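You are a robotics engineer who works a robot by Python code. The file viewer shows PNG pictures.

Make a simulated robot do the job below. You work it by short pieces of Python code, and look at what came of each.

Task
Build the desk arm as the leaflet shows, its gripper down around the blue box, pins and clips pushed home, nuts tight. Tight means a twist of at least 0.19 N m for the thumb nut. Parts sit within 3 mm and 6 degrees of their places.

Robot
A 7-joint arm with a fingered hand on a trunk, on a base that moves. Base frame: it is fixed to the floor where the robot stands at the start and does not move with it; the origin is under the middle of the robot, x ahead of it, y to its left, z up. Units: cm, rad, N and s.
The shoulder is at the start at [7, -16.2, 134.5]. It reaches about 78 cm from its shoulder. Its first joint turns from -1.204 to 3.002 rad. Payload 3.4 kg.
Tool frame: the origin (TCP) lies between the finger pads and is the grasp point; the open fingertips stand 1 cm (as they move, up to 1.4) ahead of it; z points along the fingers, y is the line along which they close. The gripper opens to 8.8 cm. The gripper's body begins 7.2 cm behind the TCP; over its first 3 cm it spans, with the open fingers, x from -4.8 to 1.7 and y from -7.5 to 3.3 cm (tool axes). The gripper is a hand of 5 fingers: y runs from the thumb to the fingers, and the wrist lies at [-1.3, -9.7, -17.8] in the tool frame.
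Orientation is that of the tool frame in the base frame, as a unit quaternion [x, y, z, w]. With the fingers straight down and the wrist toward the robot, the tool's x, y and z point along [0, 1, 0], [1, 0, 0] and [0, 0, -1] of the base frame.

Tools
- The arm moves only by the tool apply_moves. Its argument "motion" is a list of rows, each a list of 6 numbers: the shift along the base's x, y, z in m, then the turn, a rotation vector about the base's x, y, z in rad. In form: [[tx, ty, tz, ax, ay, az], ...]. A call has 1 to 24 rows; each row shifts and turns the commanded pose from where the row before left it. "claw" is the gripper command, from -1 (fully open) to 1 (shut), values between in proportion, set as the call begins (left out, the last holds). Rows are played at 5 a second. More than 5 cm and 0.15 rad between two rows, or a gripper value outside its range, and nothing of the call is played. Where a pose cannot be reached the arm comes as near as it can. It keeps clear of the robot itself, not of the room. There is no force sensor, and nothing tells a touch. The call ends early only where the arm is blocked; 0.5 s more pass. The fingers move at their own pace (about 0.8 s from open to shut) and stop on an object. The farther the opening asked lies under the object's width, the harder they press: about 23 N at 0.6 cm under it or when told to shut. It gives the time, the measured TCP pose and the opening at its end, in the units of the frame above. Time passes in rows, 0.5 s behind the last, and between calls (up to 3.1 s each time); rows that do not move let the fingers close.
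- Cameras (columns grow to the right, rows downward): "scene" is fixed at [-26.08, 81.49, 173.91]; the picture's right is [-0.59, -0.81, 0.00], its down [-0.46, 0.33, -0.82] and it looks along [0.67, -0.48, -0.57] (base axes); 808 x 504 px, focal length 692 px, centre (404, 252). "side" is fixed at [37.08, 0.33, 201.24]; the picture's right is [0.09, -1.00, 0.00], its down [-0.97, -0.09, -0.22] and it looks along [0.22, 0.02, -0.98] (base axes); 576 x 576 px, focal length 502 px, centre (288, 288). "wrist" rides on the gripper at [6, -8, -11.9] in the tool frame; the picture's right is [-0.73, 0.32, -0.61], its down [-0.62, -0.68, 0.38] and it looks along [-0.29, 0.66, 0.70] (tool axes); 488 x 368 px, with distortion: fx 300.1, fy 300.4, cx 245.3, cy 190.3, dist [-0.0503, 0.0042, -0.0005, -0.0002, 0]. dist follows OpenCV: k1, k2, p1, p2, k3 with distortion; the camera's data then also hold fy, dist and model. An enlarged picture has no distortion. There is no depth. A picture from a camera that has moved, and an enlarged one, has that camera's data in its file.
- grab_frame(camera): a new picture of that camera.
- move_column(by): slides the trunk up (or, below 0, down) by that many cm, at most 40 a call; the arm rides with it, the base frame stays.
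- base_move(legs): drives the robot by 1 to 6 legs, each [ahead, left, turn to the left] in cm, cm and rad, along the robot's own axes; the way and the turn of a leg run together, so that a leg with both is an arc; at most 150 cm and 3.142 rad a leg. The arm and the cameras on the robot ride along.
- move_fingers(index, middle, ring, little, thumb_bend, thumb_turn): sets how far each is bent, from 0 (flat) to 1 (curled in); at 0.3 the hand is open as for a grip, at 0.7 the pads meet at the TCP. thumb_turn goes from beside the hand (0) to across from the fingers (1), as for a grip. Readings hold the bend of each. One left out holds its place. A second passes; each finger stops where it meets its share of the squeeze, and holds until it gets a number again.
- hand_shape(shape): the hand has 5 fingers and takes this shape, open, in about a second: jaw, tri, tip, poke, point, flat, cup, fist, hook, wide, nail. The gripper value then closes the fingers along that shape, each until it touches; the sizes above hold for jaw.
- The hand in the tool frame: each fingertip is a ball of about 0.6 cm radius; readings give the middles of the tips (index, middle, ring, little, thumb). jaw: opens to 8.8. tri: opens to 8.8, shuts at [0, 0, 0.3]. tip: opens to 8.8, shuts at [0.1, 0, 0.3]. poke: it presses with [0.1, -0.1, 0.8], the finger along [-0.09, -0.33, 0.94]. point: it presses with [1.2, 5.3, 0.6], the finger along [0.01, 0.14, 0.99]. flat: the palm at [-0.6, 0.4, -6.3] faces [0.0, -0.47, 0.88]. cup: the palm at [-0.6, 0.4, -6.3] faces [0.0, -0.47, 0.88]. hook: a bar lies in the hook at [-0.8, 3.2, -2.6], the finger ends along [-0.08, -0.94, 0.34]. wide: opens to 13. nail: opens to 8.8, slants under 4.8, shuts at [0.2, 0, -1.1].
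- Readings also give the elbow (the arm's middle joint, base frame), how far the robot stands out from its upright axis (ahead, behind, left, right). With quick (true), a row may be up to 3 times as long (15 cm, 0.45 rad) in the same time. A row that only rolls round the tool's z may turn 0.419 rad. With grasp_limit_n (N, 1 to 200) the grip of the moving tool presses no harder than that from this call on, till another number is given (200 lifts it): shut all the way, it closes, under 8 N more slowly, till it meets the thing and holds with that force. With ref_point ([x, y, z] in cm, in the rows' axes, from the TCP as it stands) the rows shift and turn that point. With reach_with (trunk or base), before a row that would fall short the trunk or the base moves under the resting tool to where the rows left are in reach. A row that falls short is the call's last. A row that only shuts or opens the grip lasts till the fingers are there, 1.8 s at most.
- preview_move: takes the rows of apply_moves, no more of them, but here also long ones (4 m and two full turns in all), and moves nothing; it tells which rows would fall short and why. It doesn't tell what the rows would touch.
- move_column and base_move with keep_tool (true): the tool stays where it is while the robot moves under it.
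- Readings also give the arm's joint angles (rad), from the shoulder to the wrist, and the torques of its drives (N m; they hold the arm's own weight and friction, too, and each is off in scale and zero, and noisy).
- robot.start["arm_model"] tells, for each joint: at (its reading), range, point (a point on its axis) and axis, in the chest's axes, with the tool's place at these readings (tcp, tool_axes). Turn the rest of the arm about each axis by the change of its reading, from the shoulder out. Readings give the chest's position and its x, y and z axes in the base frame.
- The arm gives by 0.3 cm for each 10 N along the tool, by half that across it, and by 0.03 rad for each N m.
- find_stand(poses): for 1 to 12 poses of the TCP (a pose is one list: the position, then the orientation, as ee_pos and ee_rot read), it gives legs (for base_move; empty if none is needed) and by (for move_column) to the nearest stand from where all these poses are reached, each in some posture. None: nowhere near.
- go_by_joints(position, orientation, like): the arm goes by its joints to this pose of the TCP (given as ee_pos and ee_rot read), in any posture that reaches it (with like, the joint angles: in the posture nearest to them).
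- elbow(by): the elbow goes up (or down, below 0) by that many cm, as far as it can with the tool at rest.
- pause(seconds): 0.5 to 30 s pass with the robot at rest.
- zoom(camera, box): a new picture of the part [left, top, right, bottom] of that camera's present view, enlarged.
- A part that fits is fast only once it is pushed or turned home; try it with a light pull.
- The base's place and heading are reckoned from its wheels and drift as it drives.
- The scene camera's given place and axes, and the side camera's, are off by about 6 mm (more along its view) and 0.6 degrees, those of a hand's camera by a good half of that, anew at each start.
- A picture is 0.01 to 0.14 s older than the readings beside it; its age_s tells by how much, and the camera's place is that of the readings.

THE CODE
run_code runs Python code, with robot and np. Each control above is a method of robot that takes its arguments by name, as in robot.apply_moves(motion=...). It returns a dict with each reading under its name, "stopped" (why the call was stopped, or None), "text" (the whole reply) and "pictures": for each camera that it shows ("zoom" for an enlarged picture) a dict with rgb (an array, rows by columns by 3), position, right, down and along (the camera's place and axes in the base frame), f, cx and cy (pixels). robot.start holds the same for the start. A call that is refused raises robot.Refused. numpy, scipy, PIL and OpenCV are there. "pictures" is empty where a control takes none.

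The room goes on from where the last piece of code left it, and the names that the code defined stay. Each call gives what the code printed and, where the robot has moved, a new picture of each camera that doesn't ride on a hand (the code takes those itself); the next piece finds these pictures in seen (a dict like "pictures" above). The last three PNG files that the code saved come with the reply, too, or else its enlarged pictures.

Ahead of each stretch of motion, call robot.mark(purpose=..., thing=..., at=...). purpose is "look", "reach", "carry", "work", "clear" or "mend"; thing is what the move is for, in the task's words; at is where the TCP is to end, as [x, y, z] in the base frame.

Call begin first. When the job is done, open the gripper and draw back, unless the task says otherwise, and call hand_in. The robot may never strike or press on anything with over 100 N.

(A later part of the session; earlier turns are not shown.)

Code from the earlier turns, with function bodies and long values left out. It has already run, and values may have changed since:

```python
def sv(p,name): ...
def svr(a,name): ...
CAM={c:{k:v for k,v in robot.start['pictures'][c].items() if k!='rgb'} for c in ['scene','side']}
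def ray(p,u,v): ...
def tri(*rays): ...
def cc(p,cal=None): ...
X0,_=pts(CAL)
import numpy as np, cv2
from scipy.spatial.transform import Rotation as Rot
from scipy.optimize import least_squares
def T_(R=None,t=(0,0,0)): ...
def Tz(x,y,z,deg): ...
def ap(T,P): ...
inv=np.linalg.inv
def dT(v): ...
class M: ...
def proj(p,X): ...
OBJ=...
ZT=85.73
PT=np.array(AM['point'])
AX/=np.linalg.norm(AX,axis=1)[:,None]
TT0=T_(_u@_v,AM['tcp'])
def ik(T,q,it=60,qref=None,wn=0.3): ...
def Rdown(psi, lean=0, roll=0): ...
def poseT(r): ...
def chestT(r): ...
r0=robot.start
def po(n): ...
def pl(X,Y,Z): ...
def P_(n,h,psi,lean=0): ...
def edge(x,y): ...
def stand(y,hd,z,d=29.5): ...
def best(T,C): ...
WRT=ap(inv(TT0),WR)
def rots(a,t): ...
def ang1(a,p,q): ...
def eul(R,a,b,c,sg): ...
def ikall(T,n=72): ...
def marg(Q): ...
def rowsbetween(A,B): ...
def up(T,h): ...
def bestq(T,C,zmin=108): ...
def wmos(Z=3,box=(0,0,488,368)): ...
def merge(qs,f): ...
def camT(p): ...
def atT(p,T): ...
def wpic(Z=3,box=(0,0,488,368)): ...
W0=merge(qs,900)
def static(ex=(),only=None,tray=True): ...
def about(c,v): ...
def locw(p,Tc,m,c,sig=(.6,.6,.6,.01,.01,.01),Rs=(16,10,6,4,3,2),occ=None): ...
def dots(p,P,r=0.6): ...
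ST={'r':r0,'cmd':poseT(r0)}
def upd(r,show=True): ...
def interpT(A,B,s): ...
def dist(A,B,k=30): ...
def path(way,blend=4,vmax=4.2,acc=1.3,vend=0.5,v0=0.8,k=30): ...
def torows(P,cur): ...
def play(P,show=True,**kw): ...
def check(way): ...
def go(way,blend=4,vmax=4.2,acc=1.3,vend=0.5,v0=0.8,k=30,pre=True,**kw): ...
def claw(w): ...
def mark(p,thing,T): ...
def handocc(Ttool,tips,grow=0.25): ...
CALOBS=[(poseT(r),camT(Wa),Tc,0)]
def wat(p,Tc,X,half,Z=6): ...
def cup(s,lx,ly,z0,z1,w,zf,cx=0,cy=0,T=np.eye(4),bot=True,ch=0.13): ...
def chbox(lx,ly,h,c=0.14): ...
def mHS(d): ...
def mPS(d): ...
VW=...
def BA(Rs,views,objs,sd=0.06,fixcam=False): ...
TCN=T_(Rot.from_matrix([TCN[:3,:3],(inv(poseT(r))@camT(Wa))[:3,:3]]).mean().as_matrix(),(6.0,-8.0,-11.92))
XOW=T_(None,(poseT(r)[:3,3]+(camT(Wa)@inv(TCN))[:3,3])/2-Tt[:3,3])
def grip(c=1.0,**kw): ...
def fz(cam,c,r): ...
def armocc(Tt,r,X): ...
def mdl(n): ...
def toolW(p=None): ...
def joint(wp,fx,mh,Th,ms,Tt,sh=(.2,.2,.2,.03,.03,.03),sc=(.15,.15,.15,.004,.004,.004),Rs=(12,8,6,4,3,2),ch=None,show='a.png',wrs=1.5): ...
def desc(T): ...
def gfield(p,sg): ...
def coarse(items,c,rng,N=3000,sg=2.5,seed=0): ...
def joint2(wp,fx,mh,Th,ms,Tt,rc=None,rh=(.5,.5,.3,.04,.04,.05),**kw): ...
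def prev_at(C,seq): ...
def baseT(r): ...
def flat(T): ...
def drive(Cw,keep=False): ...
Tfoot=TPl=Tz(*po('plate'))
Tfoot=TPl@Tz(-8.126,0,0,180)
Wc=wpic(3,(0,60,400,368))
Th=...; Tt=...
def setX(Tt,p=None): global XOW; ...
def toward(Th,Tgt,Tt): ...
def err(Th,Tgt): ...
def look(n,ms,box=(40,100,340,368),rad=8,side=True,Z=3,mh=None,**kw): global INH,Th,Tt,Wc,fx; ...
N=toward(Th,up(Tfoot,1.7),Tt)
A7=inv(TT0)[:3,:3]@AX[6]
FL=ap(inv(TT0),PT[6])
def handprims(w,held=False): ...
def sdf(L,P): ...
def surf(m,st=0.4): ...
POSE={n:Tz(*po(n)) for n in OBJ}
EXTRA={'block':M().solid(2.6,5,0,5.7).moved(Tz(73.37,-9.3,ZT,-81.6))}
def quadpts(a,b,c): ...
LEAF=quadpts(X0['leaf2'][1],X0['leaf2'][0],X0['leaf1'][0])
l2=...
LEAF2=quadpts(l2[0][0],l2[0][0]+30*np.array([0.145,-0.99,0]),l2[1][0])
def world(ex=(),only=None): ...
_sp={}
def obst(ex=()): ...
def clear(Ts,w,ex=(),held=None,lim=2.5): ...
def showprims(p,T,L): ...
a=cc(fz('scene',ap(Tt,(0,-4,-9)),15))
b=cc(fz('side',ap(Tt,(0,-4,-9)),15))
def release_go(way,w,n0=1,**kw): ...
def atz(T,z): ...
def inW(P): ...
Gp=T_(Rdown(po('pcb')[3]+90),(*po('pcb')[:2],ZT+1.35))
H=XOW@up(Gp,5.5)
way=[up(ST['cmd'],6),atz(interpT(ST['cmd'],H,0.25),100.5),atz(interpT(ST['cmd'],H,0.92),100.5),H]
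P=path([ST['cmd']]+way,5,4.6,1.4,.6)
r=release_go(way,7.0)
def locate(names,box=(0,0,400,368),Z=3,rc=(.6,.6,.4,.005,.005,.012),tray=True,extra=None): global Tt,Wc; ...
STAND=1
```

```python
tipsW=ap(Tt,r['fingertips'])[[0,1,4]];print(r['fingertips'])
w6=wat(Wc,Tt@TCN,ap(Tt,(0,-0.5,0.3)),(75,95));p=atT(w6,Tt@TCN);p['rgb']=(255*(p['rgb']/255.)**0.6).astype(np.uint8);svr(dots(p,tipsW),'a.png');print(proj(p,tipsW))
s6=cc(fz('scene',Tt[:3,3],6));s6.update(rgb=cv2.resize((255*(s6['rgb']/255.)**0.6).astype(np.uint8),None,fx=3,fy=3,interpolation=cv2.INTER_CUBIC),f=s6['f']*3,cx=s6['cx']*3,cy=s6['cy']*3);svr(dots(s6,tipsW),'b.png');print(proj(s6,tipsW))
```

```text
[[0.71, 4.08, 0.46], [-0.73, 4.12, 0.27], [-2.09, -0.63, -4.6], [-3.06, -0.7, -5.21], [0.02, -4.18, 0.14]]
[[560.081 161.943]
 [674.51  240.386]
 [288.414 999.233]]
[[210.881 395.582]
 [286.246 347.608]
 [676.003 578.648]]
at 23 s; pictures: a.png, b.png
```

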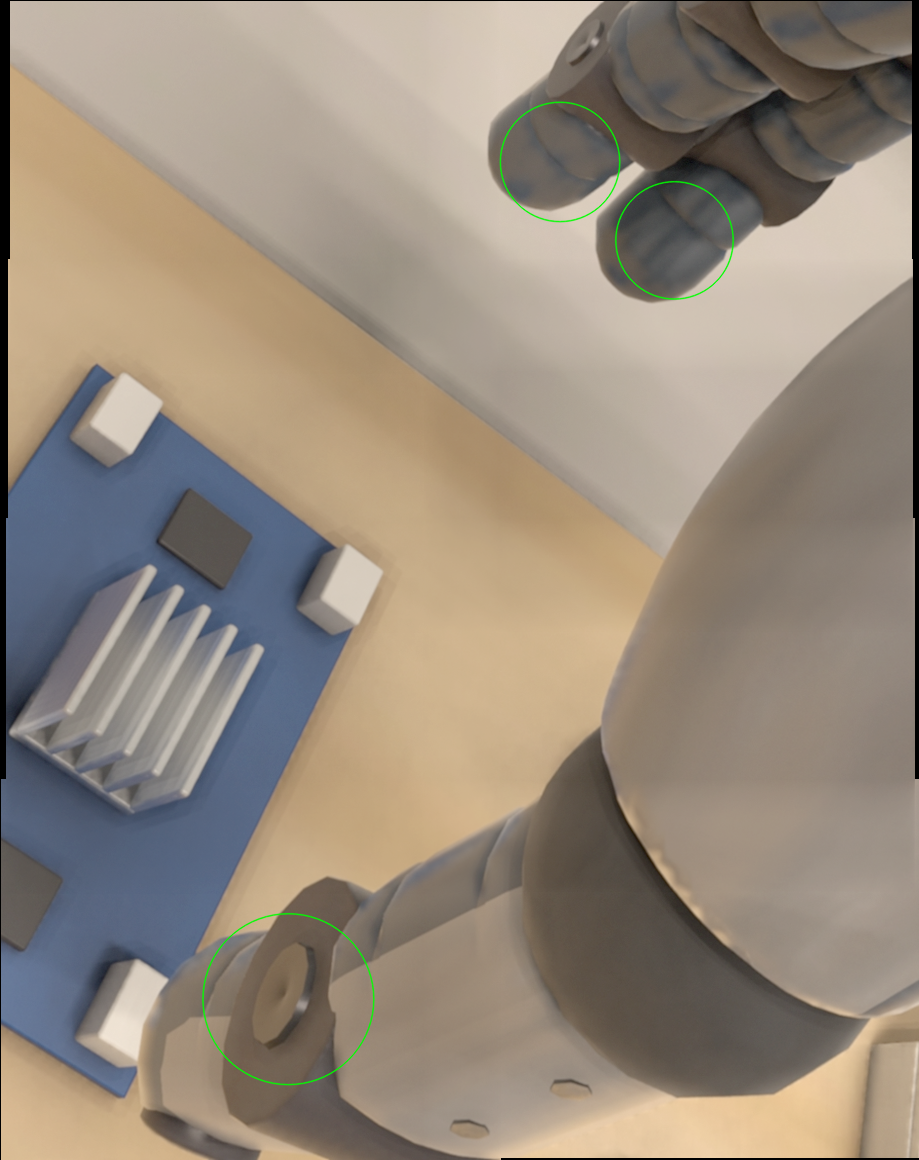

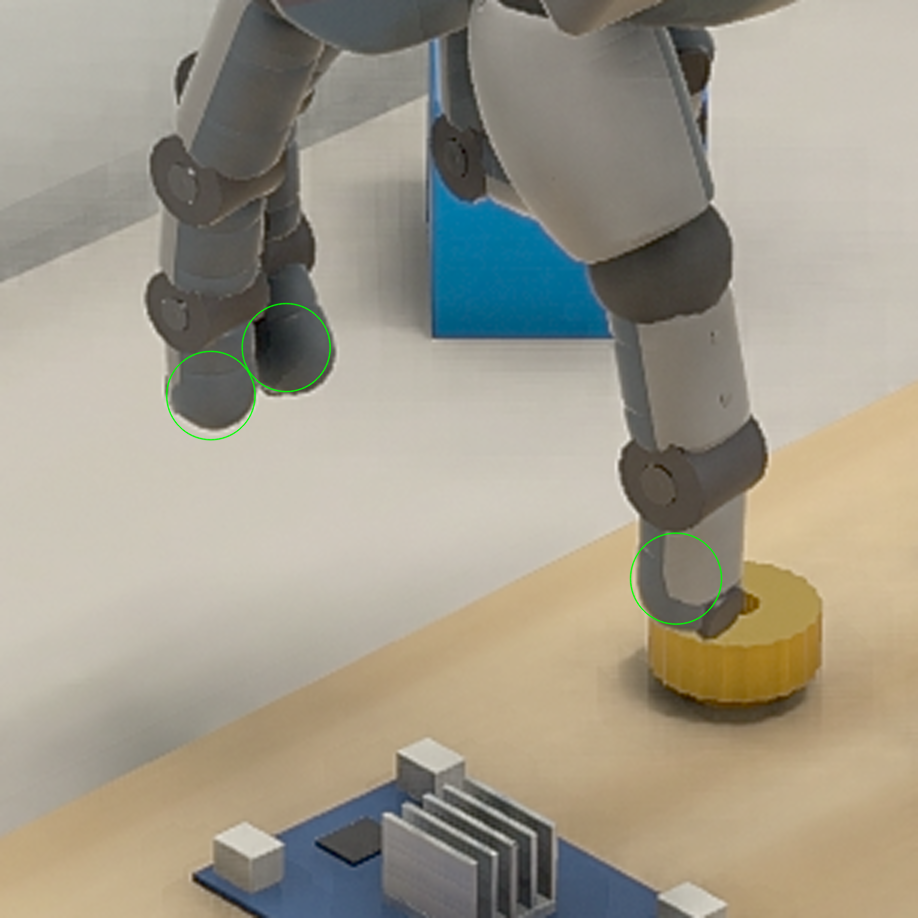

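```python
wuv=np.array([(545,152),(654,245),(232,1030)],float);suv=np.array([(212,387),(291,351),(689,583)],float)
pw=atT(w6,Tt@TCN)
for a,b in zip(wuv,suv): X,e=tri(ray(pw,*a),ray(s6,*b));print(ap(inv(Tt),X),e)
tipn=np.array([(0.72,4.02,0.37),(-0.74,4.1,0.29),(0.03,-4.1,0.22)])
TCN0=TCN.copy();Tcam_now=Tt@TCN
OBS=[(poseT(r0),camT(W0),VW['W0']['T'],0),(CALOBS[0][0],CALOBS[0][1],VW['Wa']['T'],0)]+CALOBS[1:]
def handeye(OBS,verbose=True):
    ns=max(o[3] for o in OBS)+1
    def f(x):
        C=dT(x[:6])@TCN0;res=list(x[:6]/[.35,.35,.35,.007,.007,.007])
        Xs=[about((70,10,90),np.r_[x[9+3*s:11+3*s],x[6:9][[0,1,2]],x[11+3*s]]) for s in range(ns)]
        for E,Cn,Cw,s in OBS:
            Tm=interpT(E,Cn@inv(TCN0),0.5);Te=Xs[s]@Cw@inv(C);d=rowsbetween(Tm,Te);res+=list(np.array(d[:3])*100/0.06)+list(np.array(d[3:])/0.003)
        Tq=Tcam_now@inv(C);P=ap(Tq,tipn)
        res+=list(((proj(pw,P)-wuv)/np.array([[8],[8],[20]])).ravel())+list(((proj(s6,P)-suv)/np.array([[6],[6],[9]])).ravel())
        res+=list(x[7:9]/0.002)+list(x[11::3]/0.01)
        return np.array(res)
    s=least_squares(f,np.zeros(9+3*ns),x_scale='jac');sd=np.sqrt(np.diag(inv(s.jac.T@s.jac)));x=s.x
    if verbose: print(x,sd,np.sqrt(np.mean(s.fun**2)),s.fun)
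    return dT(x[:6])@TCN0,[about((70,10,90),np.r_[x[9+3*k:11+3*k],x[6:9],x[11+3*k]]) for k in range(ns)]
C,Xs=handeye(OBS);print(C,Xs[1])
```

```text
[1.088 3.642 0.019] [np.float64(0.018709527225815804), np.float64(0.018709527225819426)]
[-0.393  3.657  0.019] [np.float64(0.01839672366480109), np.float64(0.01839672366479762)]
[ 0.388 -4.67  -0.132] [np.float64(0.07633409004495449), np.float64(0.07633409004495507)]
[-0.332  0.429  0.297 -0.    -0.002  0.    -0.153  0.001 -0.     0.019  0.103 -0.002 -0.003 -0.344 -0.011] [0.052 0.056 0.066 0.002 0.002 0.002 0.074 0.001 0.001 0.087 0.079 0.002 0.069 0.051 0.002] 0.48897473621097126 [-0.95   1.224  0.847 -0.041 -0.225  0.059 -0.509 -0.446  0.183 -0.439 -0.076  0.197  0.509  0.446  0.242  0.139 -0.041  0.062 -0.24   0.106 -0.145
  0.032  0.398 -0.013  0.24  -0.106 -0.279 -0.123 -0.116 -0.108 -0.236  0.766  0.429 -0.357  0.648 -0.357  0.828  0.743  0.1   -0.319 -1.372 -0.06
  0.423 -0.212 -0.183 -1.059]
[[ -0.725  -0.624  -0.291   5.69 ]
 [  0.323  -0.681   0.657  -7.572]
 [ -0.608   0.382   0.696 -11.612]
 [  0.      0.      0.      1.   ]] [[ 1.     0.011 -0.    -0.066]
 [-0.011  1.    -0.001  0.474]
 [ 0.     0.001  1.    -0.19 ]
 [ 0.     0.     0.     1.   ]]
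at 23 s; pictures: none, as the robot has not moved
```

```python
TCN=C.copy();XOW=Xs[1].copy()
def measT(p=None):
    T=poseT(ST['r'])
    return interpT(T,camT(p)@inv(TCN0),0.5) if p is not None else T
def toolW(p=None): return inv(XOW)@measT(p)
def setX(Tt,p=None,g=1.0):
    global XOW
    XOW=T_(None,g*(measT(p)[:3,3]-ap(XOW,Tt[:3,3])))@XOW
def toward(Th,Tgt,Tt):
    N=Tgt@inv(Th)@Tt;c=ST['cmd'];R=XOW[:3,:3]
    return T_(R@N[:3,:3]@Tt[:3,:3].T@R.T@c[:3,:3],c[:3,3]+R@(N[:3,3]-Tt[:3,3]))
def locate(names,box=(0,0,400,368),Z=3,rc=(.6,.6,.4,.005,.005,.012),tray=True,extra=None):
    global Wc,Tt
    Wc=wpic(Z,box);ms=static(only=names,tray=tray)
    if extra is not None: ms.add(extra)
    Tt,_=joint2([Wc],[],None,np.eye(4),ms,toolW(Wc),rc=rc,sc=(.2,.2,.2,.005,.005,.008));print('tool',desc(Tt),'resid',desc(T_(Tt[:3,:3]@toolW(Wc)[:3,:3].T,Tt[:3,3]-toolW(Wc)[:3,3])))
    OBS.append((poseT(ST['r']),camT(Wc),Tt@TCN,STAND))
Tt=Tcam_now@inv(TCN);print(desc(Tt),desc(toolW(Wc)))
Gp=T_(Rdown(po('pcb')[3]+90),(*po('pcb')[:2],ZT+1.4))
N=toward(Tt,Gp,Tt)
r=go([up(N,3),N],blend=1.5,vmax=1.6,claw=claw(3.5))
Wb=wpic(4,(130,130,340,340));sv(Wb,'b.png')
r=grip(grasp_limit_n=14)
INH=inv(Gp)@POSE['pcb']
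look('pcb',static(only=['ps2','nut1']),rad=6,side=False,rc=None,sc=(.05,.05,.05,.002,.002,.002));print(desc(Th),desc(POSE['pcb']))
```

```text
[  90.448   -7.049   92.951 -179.948   -0.322   96.978] [  90.434   -7.043   92.968 -179.931   -0.345   96.996]
preview: every row is in reach
t 24.8 stop None pos [90.2, -7.85, 86.89] w 3.29 q [1.206, 1.312, -1.747, 1.216, 1.094, -0.532, 0.901] elb [59.96, -19.85, 118.17]
  rows 5 meas-cmd [-0.19   0.161 -0.078] [0.002 0.007 0.01 ]
t 26.3 stop None pos [90.16, -7.8, 86.87] w 1.38 q [1.204, 1.312, -1.745, 1.22, 1.082, -0.539, 0.922] elb [59.6, -19.63, 117.73]
  tips [[0.66, 1.3, 0.28], [-0.73, 1.41, 0.32], [-2.11, -0.64, -5.1], [-3.0, -0.57, -5.48], [0.01, -1.19, 0.22]]
fit cam [ 0.006 -0.032  0.036  0.    -0.    -0.   ] part [ 0.032 -0.021 -0.078 -0.009 -0.005  0.003] n [8, 285, 265] med 0.40 inl 0.75 sd [0.016 0.011 0.032 0.005 0.004 0.003]
in hand [  0.154   0.085   1.29  179.908  -0.004 177.87 ] was [  0.      0.      1.399 180.      0.    180.   ]
tool-XOW residual [ 0.006 -0.032  0.036]
[ 90.4    -7.098  85.838  -0.313  -0.196 -82.353] [ 90.433  -7.229  85.731   0.      0.    -84.088]
at 26 s; pictures: scene, side, b.png, a.png
```

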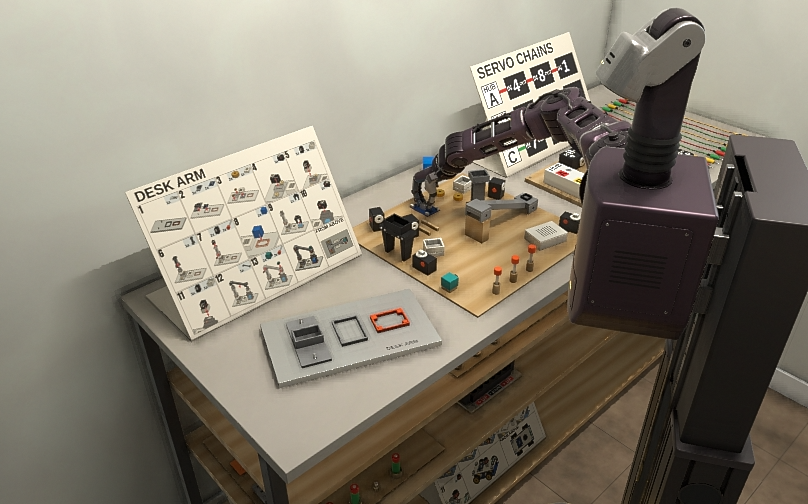

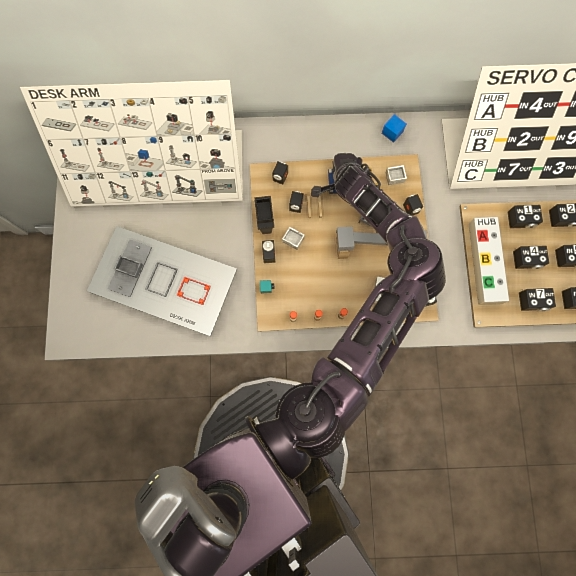

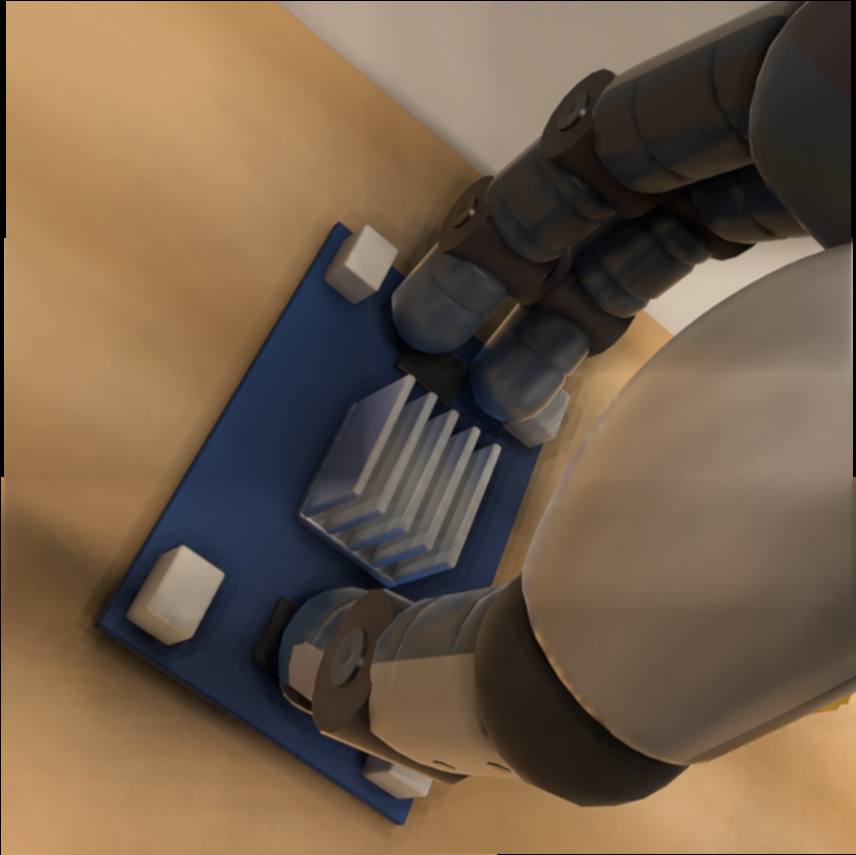

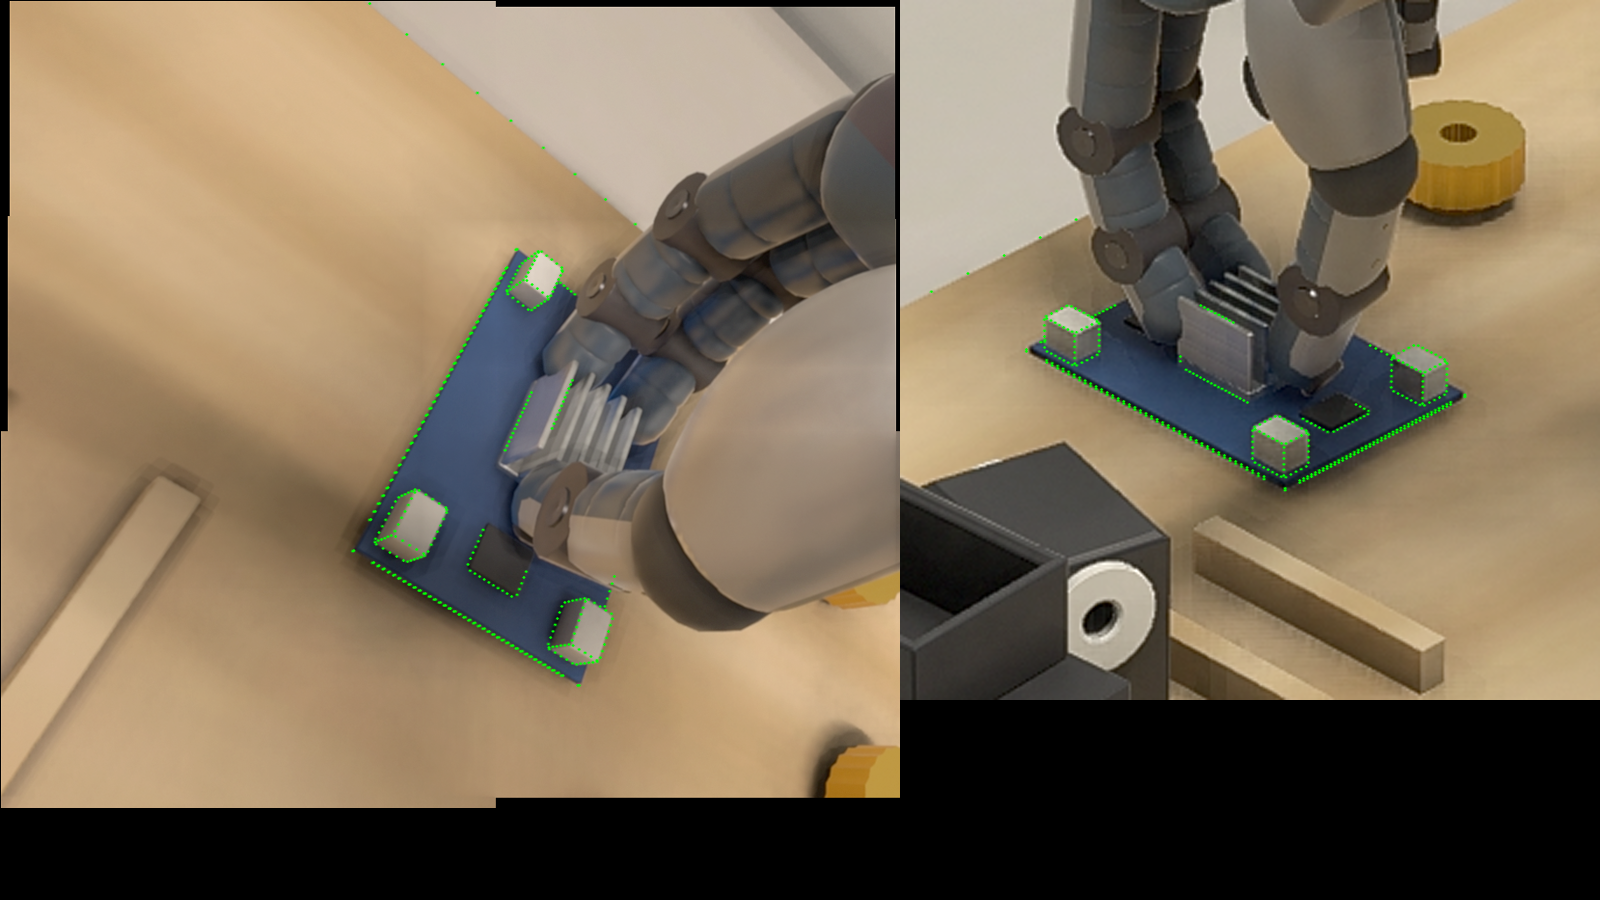

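```python
def carry(n,Tgt,h,zt,w,lift=6,ex=(),f0=0.2,f1=0.92,dry=False,**kw):
    H=XOW@up(Tgt,h)@inv(INH);c=ST['cmd']
    way=[up(c,lift),atz(interpT(c,H,f0),max(zt,c[2,3]+lift)),atz(interpT(c,H,f1),max(zt,H[2,3]+2.5)),up(H,2.0),H]
    if way[2][2,3]-way[3][2,3]<2: way.pop(3)
    P=path([c]+way,5,4.4,1.3,.6);clear(inW(P),w,[n]+list(ex),held=mdl(n).moved(INH))
    if dry: return check(way)
    mark('carry',NAME[n],XOW@Tgt@inv(INH));return go(way,blend=5,vmax=4.4,acc=1.3,vend=.6,**kw)
NAME=dict(foot='foot bracket',pcb='circuit board',nut0='thumb nut',nut1='thumb nut',cover='cover',hsA='base servo',hsB='gripper servo',cp1='coupler',cp2='coupler',ps1='pivot servo',ps2='pivot servo',ps3='pivot servo',col='upper arm',fa='forearm',gr='gripper',box='blue box',cam='camera',pin0='pin',pin1='pin',pin2='pin')
Tpcb=TPl@Tz(0,0,0.1,0)
r=carry('pcb',Tpcb,1.5,99,2)
look('pcb',static(only=['plate','foot'],tray=False),box=(0,60,360,368),rad=6);err(Th,Tpcb)
```

```text
clearance {'plate': (0.82, 16)} of 17
preview: every row is in reach
t 30.8 stop None pos [61.65, 32.01, 89.16] w 1.14 q [1.744, 0.086, -2.374, 1.616, 1.312, -1.311, 2.599] elb [58.19, 15.89, 125.02]
  rows 17 meas-cmd [-0.234  0.081 -0.116] [-0.004 -0.     0.009]
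fit cam [-0.004  0.004 -0.012  0.    -0.001 -0.   ] part [-0.001  0.012  0.069  0.001 -0.024  0.004] n [683, 215, 217, 0] med 0.50 inl 0.72 sd [0.009 0.01  0.026 0.007 0.007 0.003]
in hand [   0.431   -0.276    1.445 -177.523   -0.536  177.953] was [  0.154   0.085   1.29  179.908  -0.004 177.87 ]
tool-XOW residual [-0.008  0.237  0.03 ]
error in target frame (cm,deg) [-0.499 -0.697  1.321  2.646  0.203  0.15 ]
at 31 s; pictures: scene, side, a.png
```

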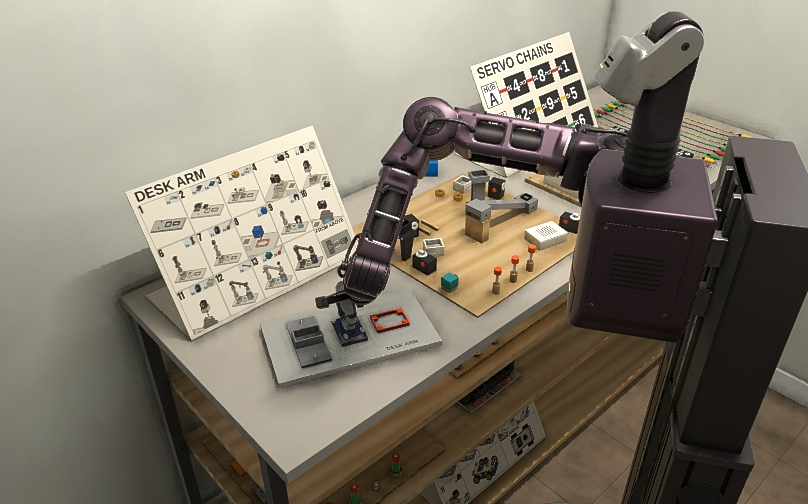

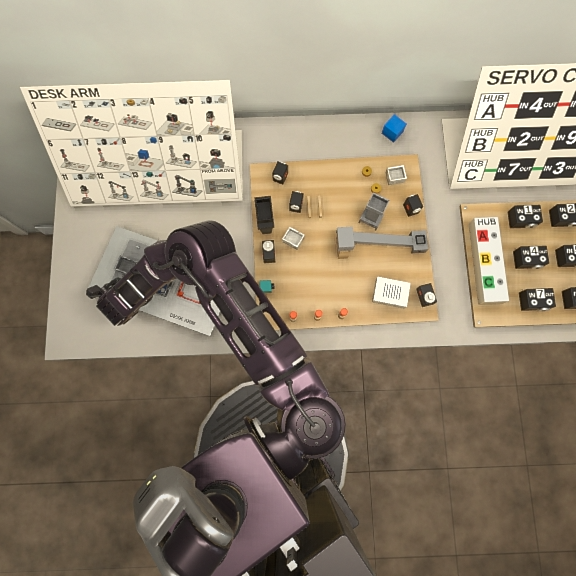

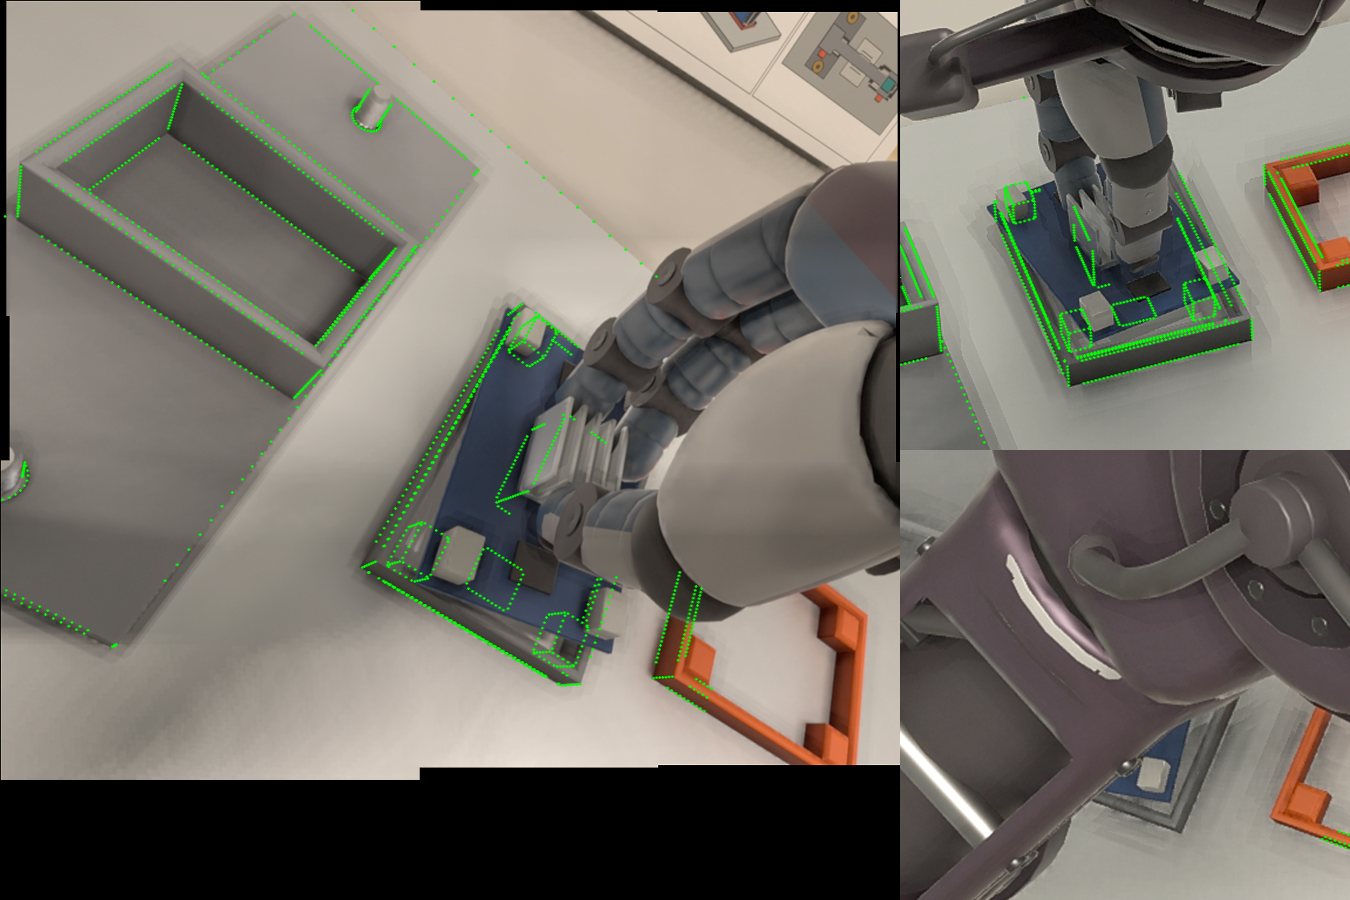

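```python
print(r['fingertips'],r['bend'])
INH=Tz(0.15,0.08,1.29,0)@T_(Rot.from_euler('xyz',[180,0,178-10],degrees=True).as_matrix())
look('pcb',static(only=['plate','foot'],tray=False),box=(0,60,360,368),rad=6,rh=(.4,.4,.3,.08,.08,.15));err(Th,Tpcb)
w6=wat(Wc,Tt@TCN,ap(Tt,(0,0,0.8)),(70,70));svr((255*(w6['rgb']/255.)**0.6),'b.png')
```

```text
[[0.76, 1.34, 0.26], [-0.76, 0.95, 0.12], [-2.13, -0.46, -5.5], [-2.99, -0.54, -5.91], [-0.11, -1.07, 0.22]] [0.63, 0.67, 1.0, 1.0, 0.66, 1.0]
fit cam [-0.009 -0.014  0.006  0.002  0.     0.001] part [-0.005 -0.    -0.005  0.009  0.003 -0.005] n [735, 280, 253, 0] med 0.55 inl 0.77 sd [0.01  0.01  0.019 0.005 0.004 0.002]
in hand [  0.224   0.215   1.358 178.913   1.413 168.66 ] was [  0.15   0.08   1.29 180.     0.   168.  ]
tool-XOW residual [-0.006  0.224  0.034]
error in target frame (cm,deg) [-0.268 -0.211  1.413 -1.039 -1.654  9.506]
at 31 s; pictures: a.png, b.png
```

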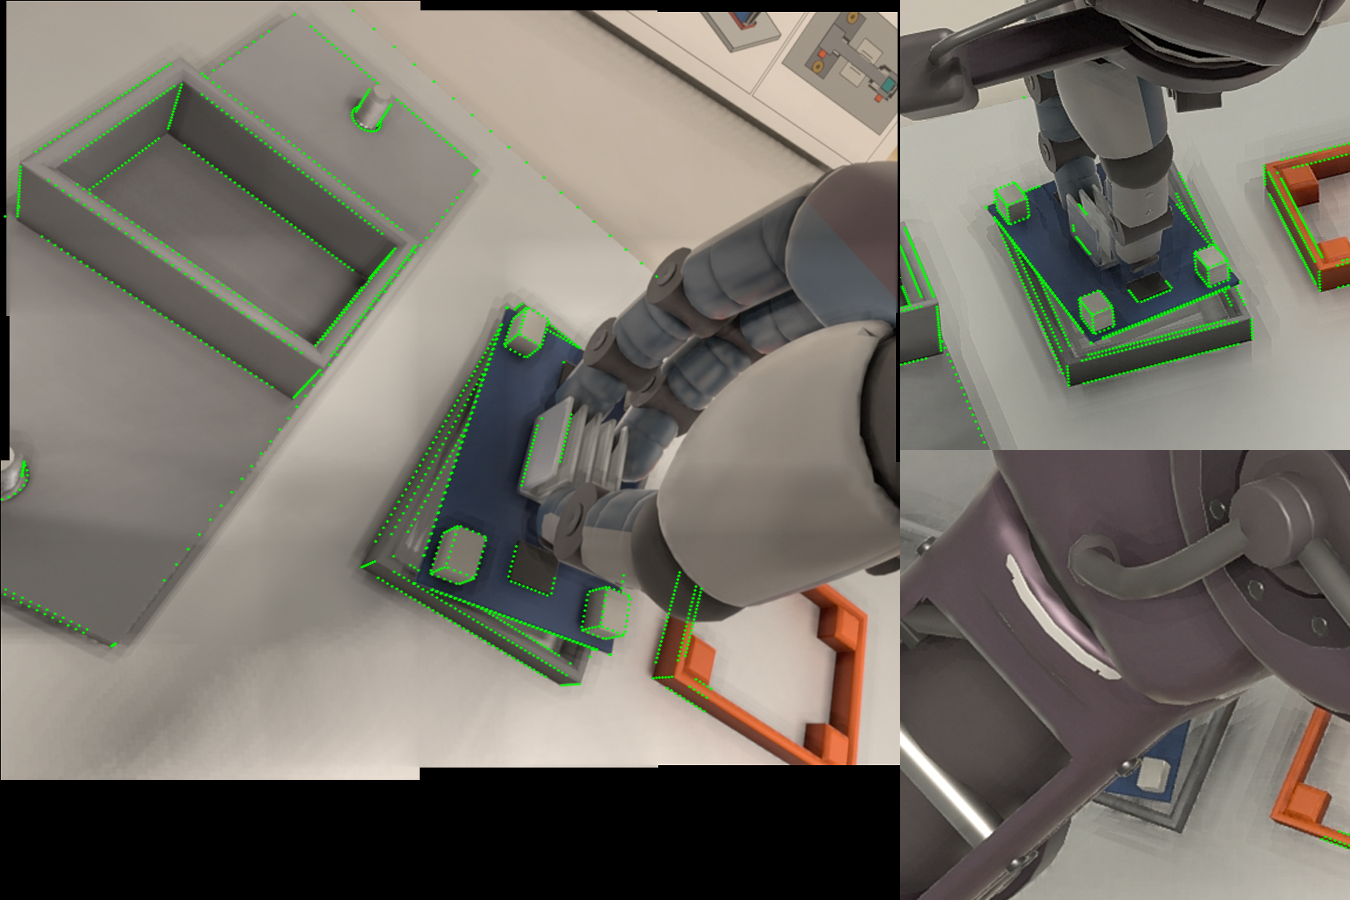

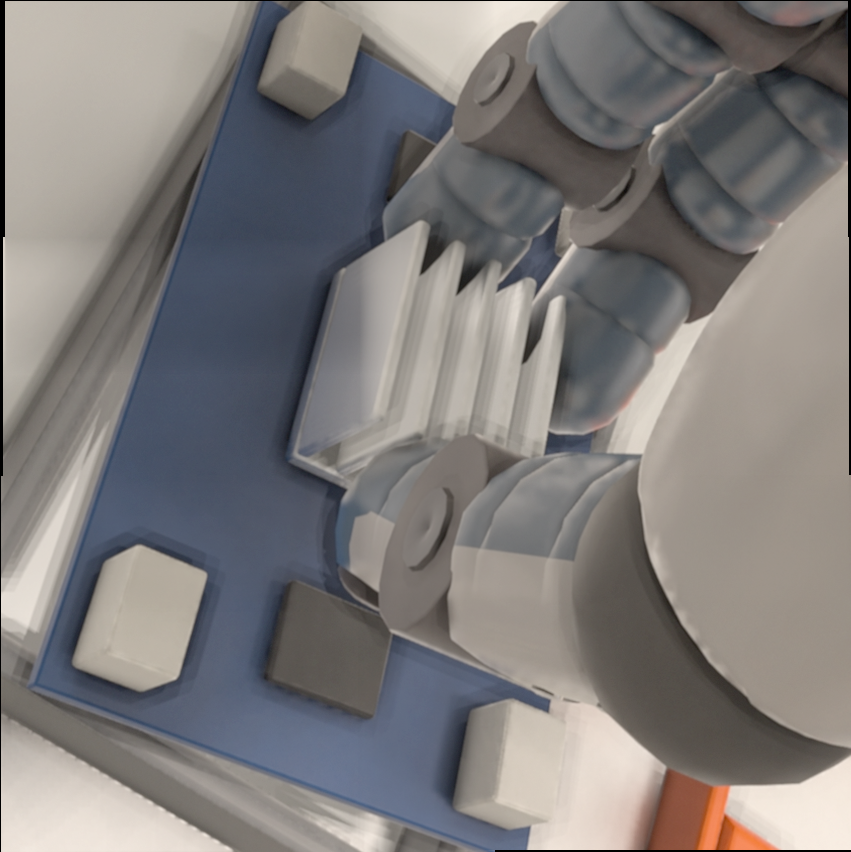

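```python
r=go(toward(Th,up(Tpcb,1.05),Tt),vmax=2.0);print(r['fingertips'])
look('pcb',static(only=['plate','foot'],tray=False),box=(0,60,360,368),rad=6,rh=(.3,.3,.2,.05,.05,.15));err(Th,Tpcb)
```

```text
preview: every row is in reach
t 31.9 stop None pos [61.57, 31.87, 89.0] w 1.11 q [1.712, 0.075, -2.353, 1.567, 1.365, -1.37, 2.719] elb [57.83, 16.21, 124.22]
  rows 4 meas-cmd [-0.391  0.24   0.098] [ 0.006 -0.002  0.002]
[[0.63, 1.39, 0.43], [-0.76, 0.95, 0.12], [-2.13, -0.46, -5.5], [-2.99, -0.54, -5.91], [-0.03, -1.06, 0.22]]
fit cam [-0.02  -0.006  0.05  -0.     0.002  0.   ] part [ 0.015 -0.005 -0.037  0.007 -0.01   0.003] n [687, 286, 299, 0] med 0.48 inl 0.74 sd [0.009 0.009 0.021 0.005 0.004 0.002]
in hand [  0.227   0.261   1.434 178.989   2.567 171.081] was [  0.224   0.215   1.358 178.913   1.413 168.66 ]
tool-XOW residual [ 0.028  0.123 -0.017]
error in target frame (cm,deg) [-0.038 -0.016  1.068 -0.155 -0.969 -2.59 ]
at 32 s; pictures: scene, side, a.png
```

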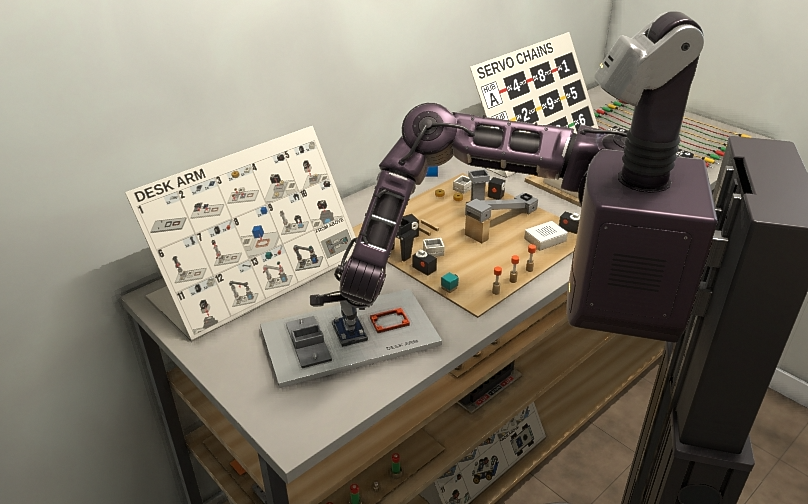

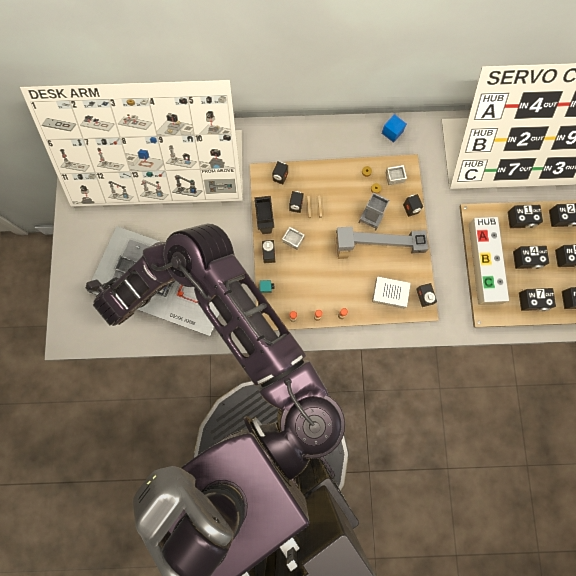

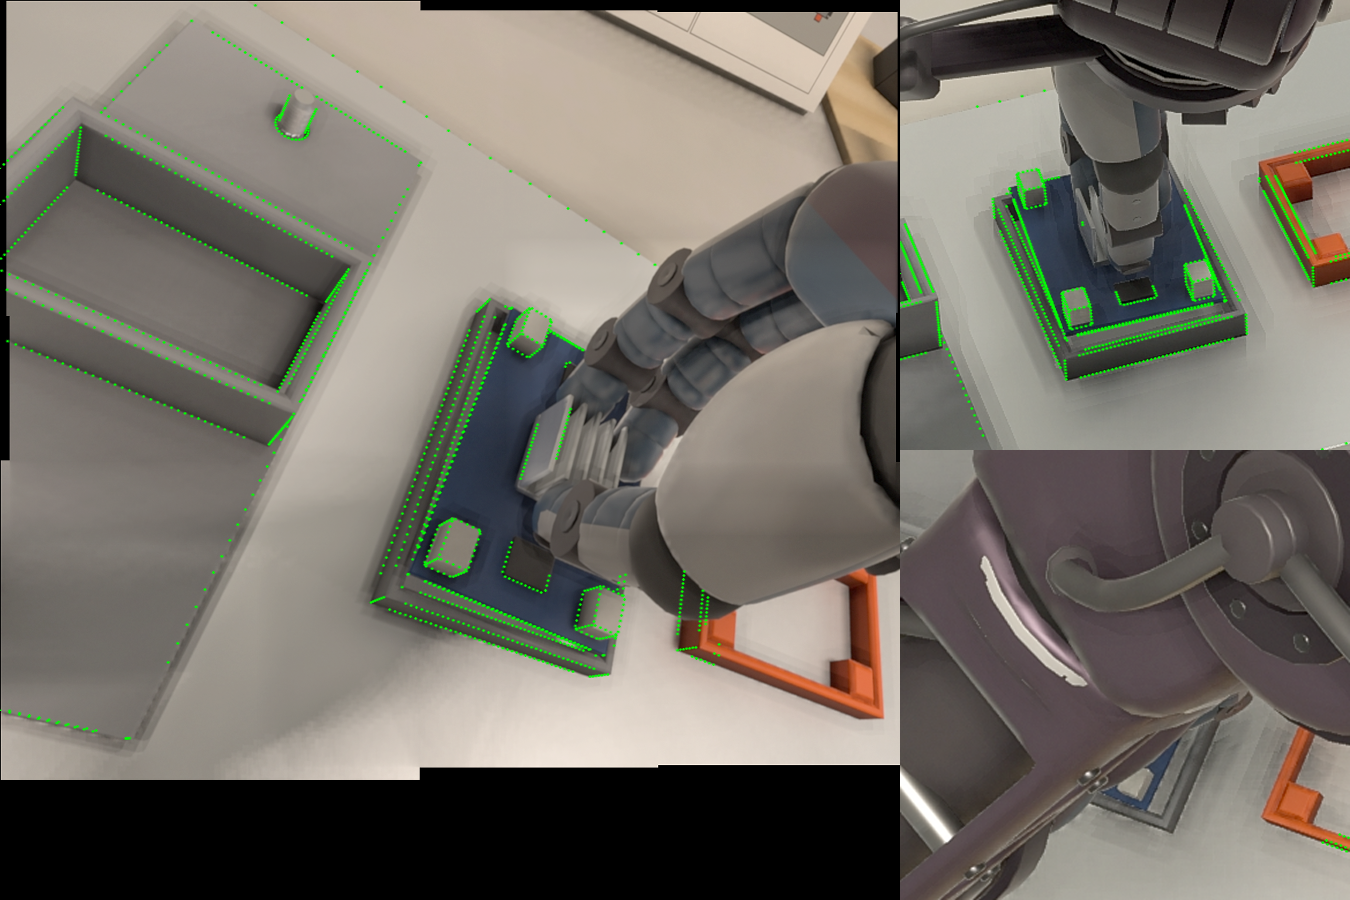

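```python
N=toward(Th,up(Tpcb,0.9),Tt)
r=play([interpT(ST['cmd'],N,.5),N,up(N,-.2),up(N,-.45),up(N,-.75),up(N,-1.0)]);print(r['fingertips'],r['joint torques'])
look('pcb',static(only=['plate','foot'],tray=False),box=(0,60,360,368),rad=6,rh=(.3,.3,.4,.08,.08,.08));err(Th,Tpcb)
```

```text
t 33.6 stop None pos [61.63, 31.73, 87.8] w 1.15 q [1.691, 0.079, -2.37, 1.587, 1.304, -1.342, 2.731] elb [58.05, 16.05, 123.5]
  rows 6 meas-cmd [-0.332  0.179  0.071] [-0.     0.001  0.003]
[[0.68, 1.44, 0.26], [-0.76, 0.95, 0.12], [-2.13, -0.46, -5.5], [-2.99, -0.54, -5.91], [-0.03, -1.06, 0.22]] [14.3, 0.21, 2.79, -0.88, 0.15, -0.33, -0.09]
fit cam [-0.009 -0.01   0.008  0.001 -0.001  0.001] part [ 0.007 -0.004  0.021 -0.002 -0.009  0.002] n [661, 146, 106, 0] med 0.38 inl 0.78 sd [0.015 0.013 0.023 0.007 0.005 0.002]
in hand [  0.237   0.236   1.372 179.141   3.034 171.077] was [  0.227   0.261   1.434 178.989   2.567 171.081]
tool-XOW residual [-0.02   0.094  0.017]
error in target frame (cm,deg) [ 0.055 -0.024 -0.041  0.326 -0.494  0.034]
at 34 s; pictures: scene, side, a.png
```

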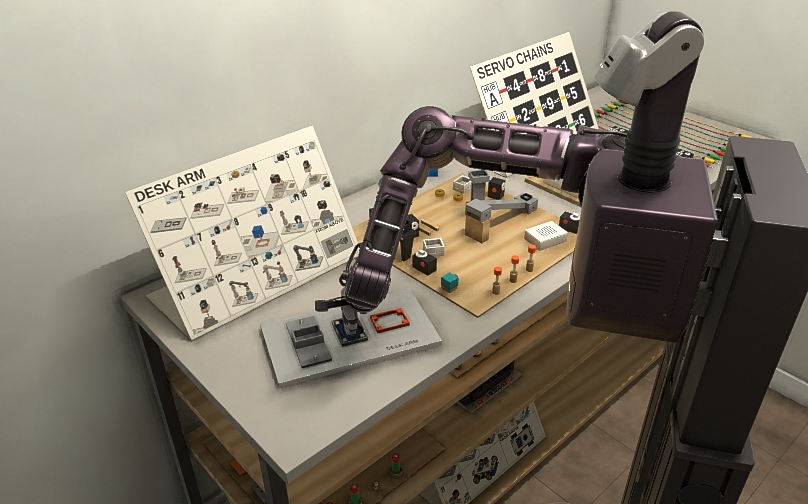

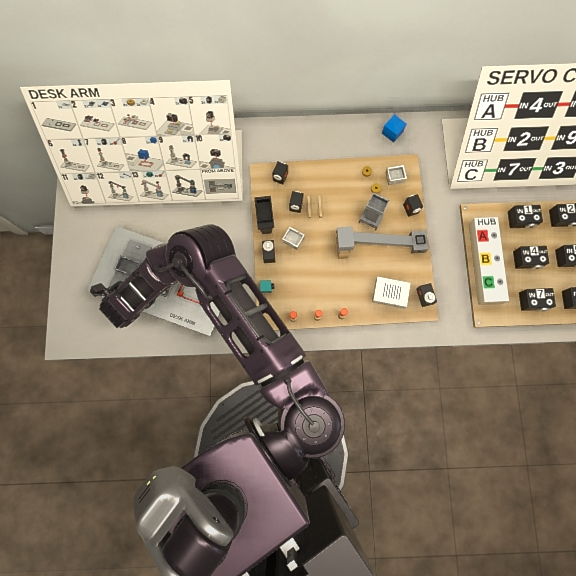

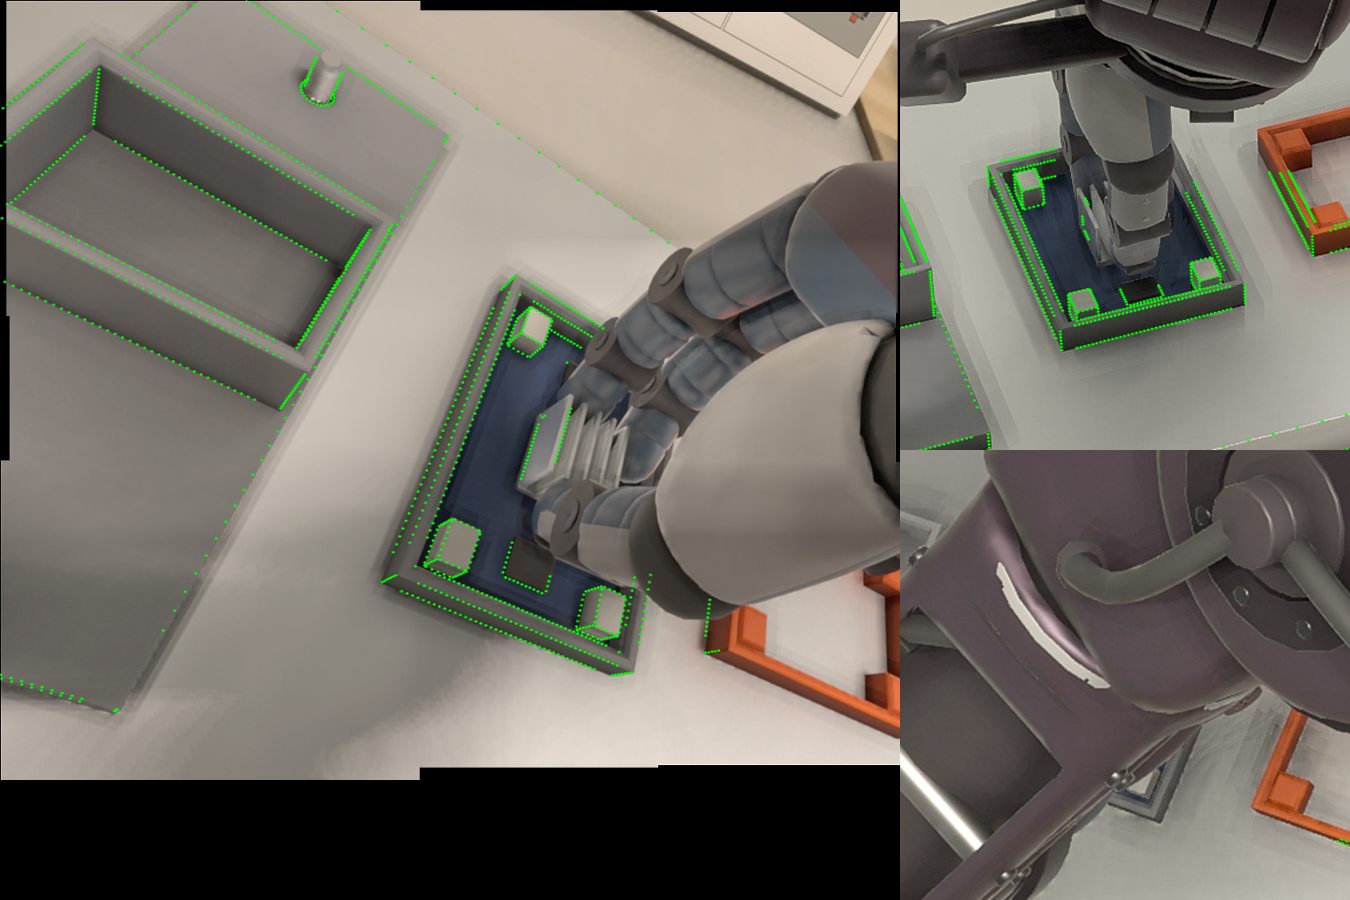

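```python
mark('work','circuit board',ST['cmd'])
c=ST['cmd'];r=play([up(c,-.15),up(c,-.25)]);print(r['joint torques'])
look('pcb',static(only=['plate','foot'],tray=False),box=(0,60,360,368),rad=6,rh=(.1,.1,.3,.03,.03,.03),show=None);err(Th,Tpcb)
POSE['pcb']=Tpcb
for n,pss in (('nut0',(-35,-28,-20,15,20)),('nut1',(45,55,62,70,-45,-60))):
    for ps_ in pss:
        Gn=T_(Rdown(ps_),(*po(n)[:2],86.93));print(n,ps_,end=' ');clear([up(Gn,h) for h in (0,2,5)],3.5,[n]+['nut0'])
        check([up(ST['cmd'],8),XOW@up(Gn,14),XOW@Gn,XOW@up(Gn,14)])
```

```text
t 34.4 stop None pos [61.69, 31.78, 87.66] w 1.05 q [1.688, 0.079, -2.37, 1.581, 1.302, -1.34, 2.73] elb [58.35, 16.11, 123.44]
  rows 2 meas-cmd [-0.272  0.229  0.181] [-0.001  0.001  0.007]
[13.08, 0.98, 1.79, -0.95, 0.17, -0.28, -0.08]
fit cam [-0.003 -0.014 -0.003  0.001 -0.001  0.001] part [-0.001  0.003  0.014  0.01  -0.008 -0.   ] n [661, 143, 105, 0] med 0.40 inl 0.78 sd [0.015 0.013 0.024 0.007 0.005 0.002]
in hand [  0.224   0.258   1.312 179.072   3.188 171.107] was [  0.237   0.236   1.372 179.141   3.034 171.077]
tool-XOW residual [-0.078  0.07   0.081]
error in target frame (cm,deg) [ 0.057 -0.005 -0.04   0.304 -0.629  0.027]
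nut0 -35 clearance {'cp2': (1.73, 0), 'col': (1.93, 0)} of 3
preview: every row is in reach
nut0 -28 clearance {'cp2': (1.75, 0), 'col': (1.48, 0), 'nut1': (2.27, 0)} of 3
preview: every row is in reach
nut0 -20 clearance {'cp2': (1.86, 0), 'col': (1.1, 0), 'nut1': (1.93, 0)} of 3
preview: every row is in reach
nut0 15 clearance {'col': (1.96, 0), 'nut1': (0.7, 0)} of 3
preview: every row is in reach
nut0 20 clearance {'col': (1.73, 0), 'nut1': (0.6, 0)} of 3
preview: every row is in reach
nut1 45 clearance {'cp2': (1.91, 0), 'col': (0.43, 0)} of 3
preview: every row is in reach
nut1 55 clearance {'cp2': (2.02, 0), 'col': (1.3, 0)} of 3
preview: every row is in reach
nut1 62 clearance {'cp2': (1.97, 0), 'col': (2.01, 0)} of 3
preview: would fall short: row 3 (row 3: the arm is stretched; short by 3.3 cm and 0.0 rad; another posture of the arm reaches the last pose; with reach_with the robot looks for a place from which the rows are in reach)
nut1 70 clearance {'cp2': (1.59, 0)} of 3
preview: would fall short: row 3, 4 (row 3: joint 5, 6 at its end (1 is at the shoulder); short by 12.6 cm and 0.0 rad; another posture of the arm reaches the last pose; with reach_with the robot looks for a place from which the rows are in reach)
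nut1 -45 clearance {'cp2': (-0.65, 0), 'col': (-0.31, 0)} of 3
preview: every row is in reach
nut1 -60 clearance {'cp2': (-0.32, 0), 'col': (-0.1, 0)} of 3
preview: would fall short: row 2 (row 2: joint 3, 6 at its end (1 is at the shoulder); short by 26.7 cm and 0.297 rad; another posture of the arm reaches the last pose; with reach_with the robot looks for a place from which the rows are in reach)
at 34 s; pictures: scene, side, 318_zoom.png, 319_zoom.png, 320_zoom.png
```

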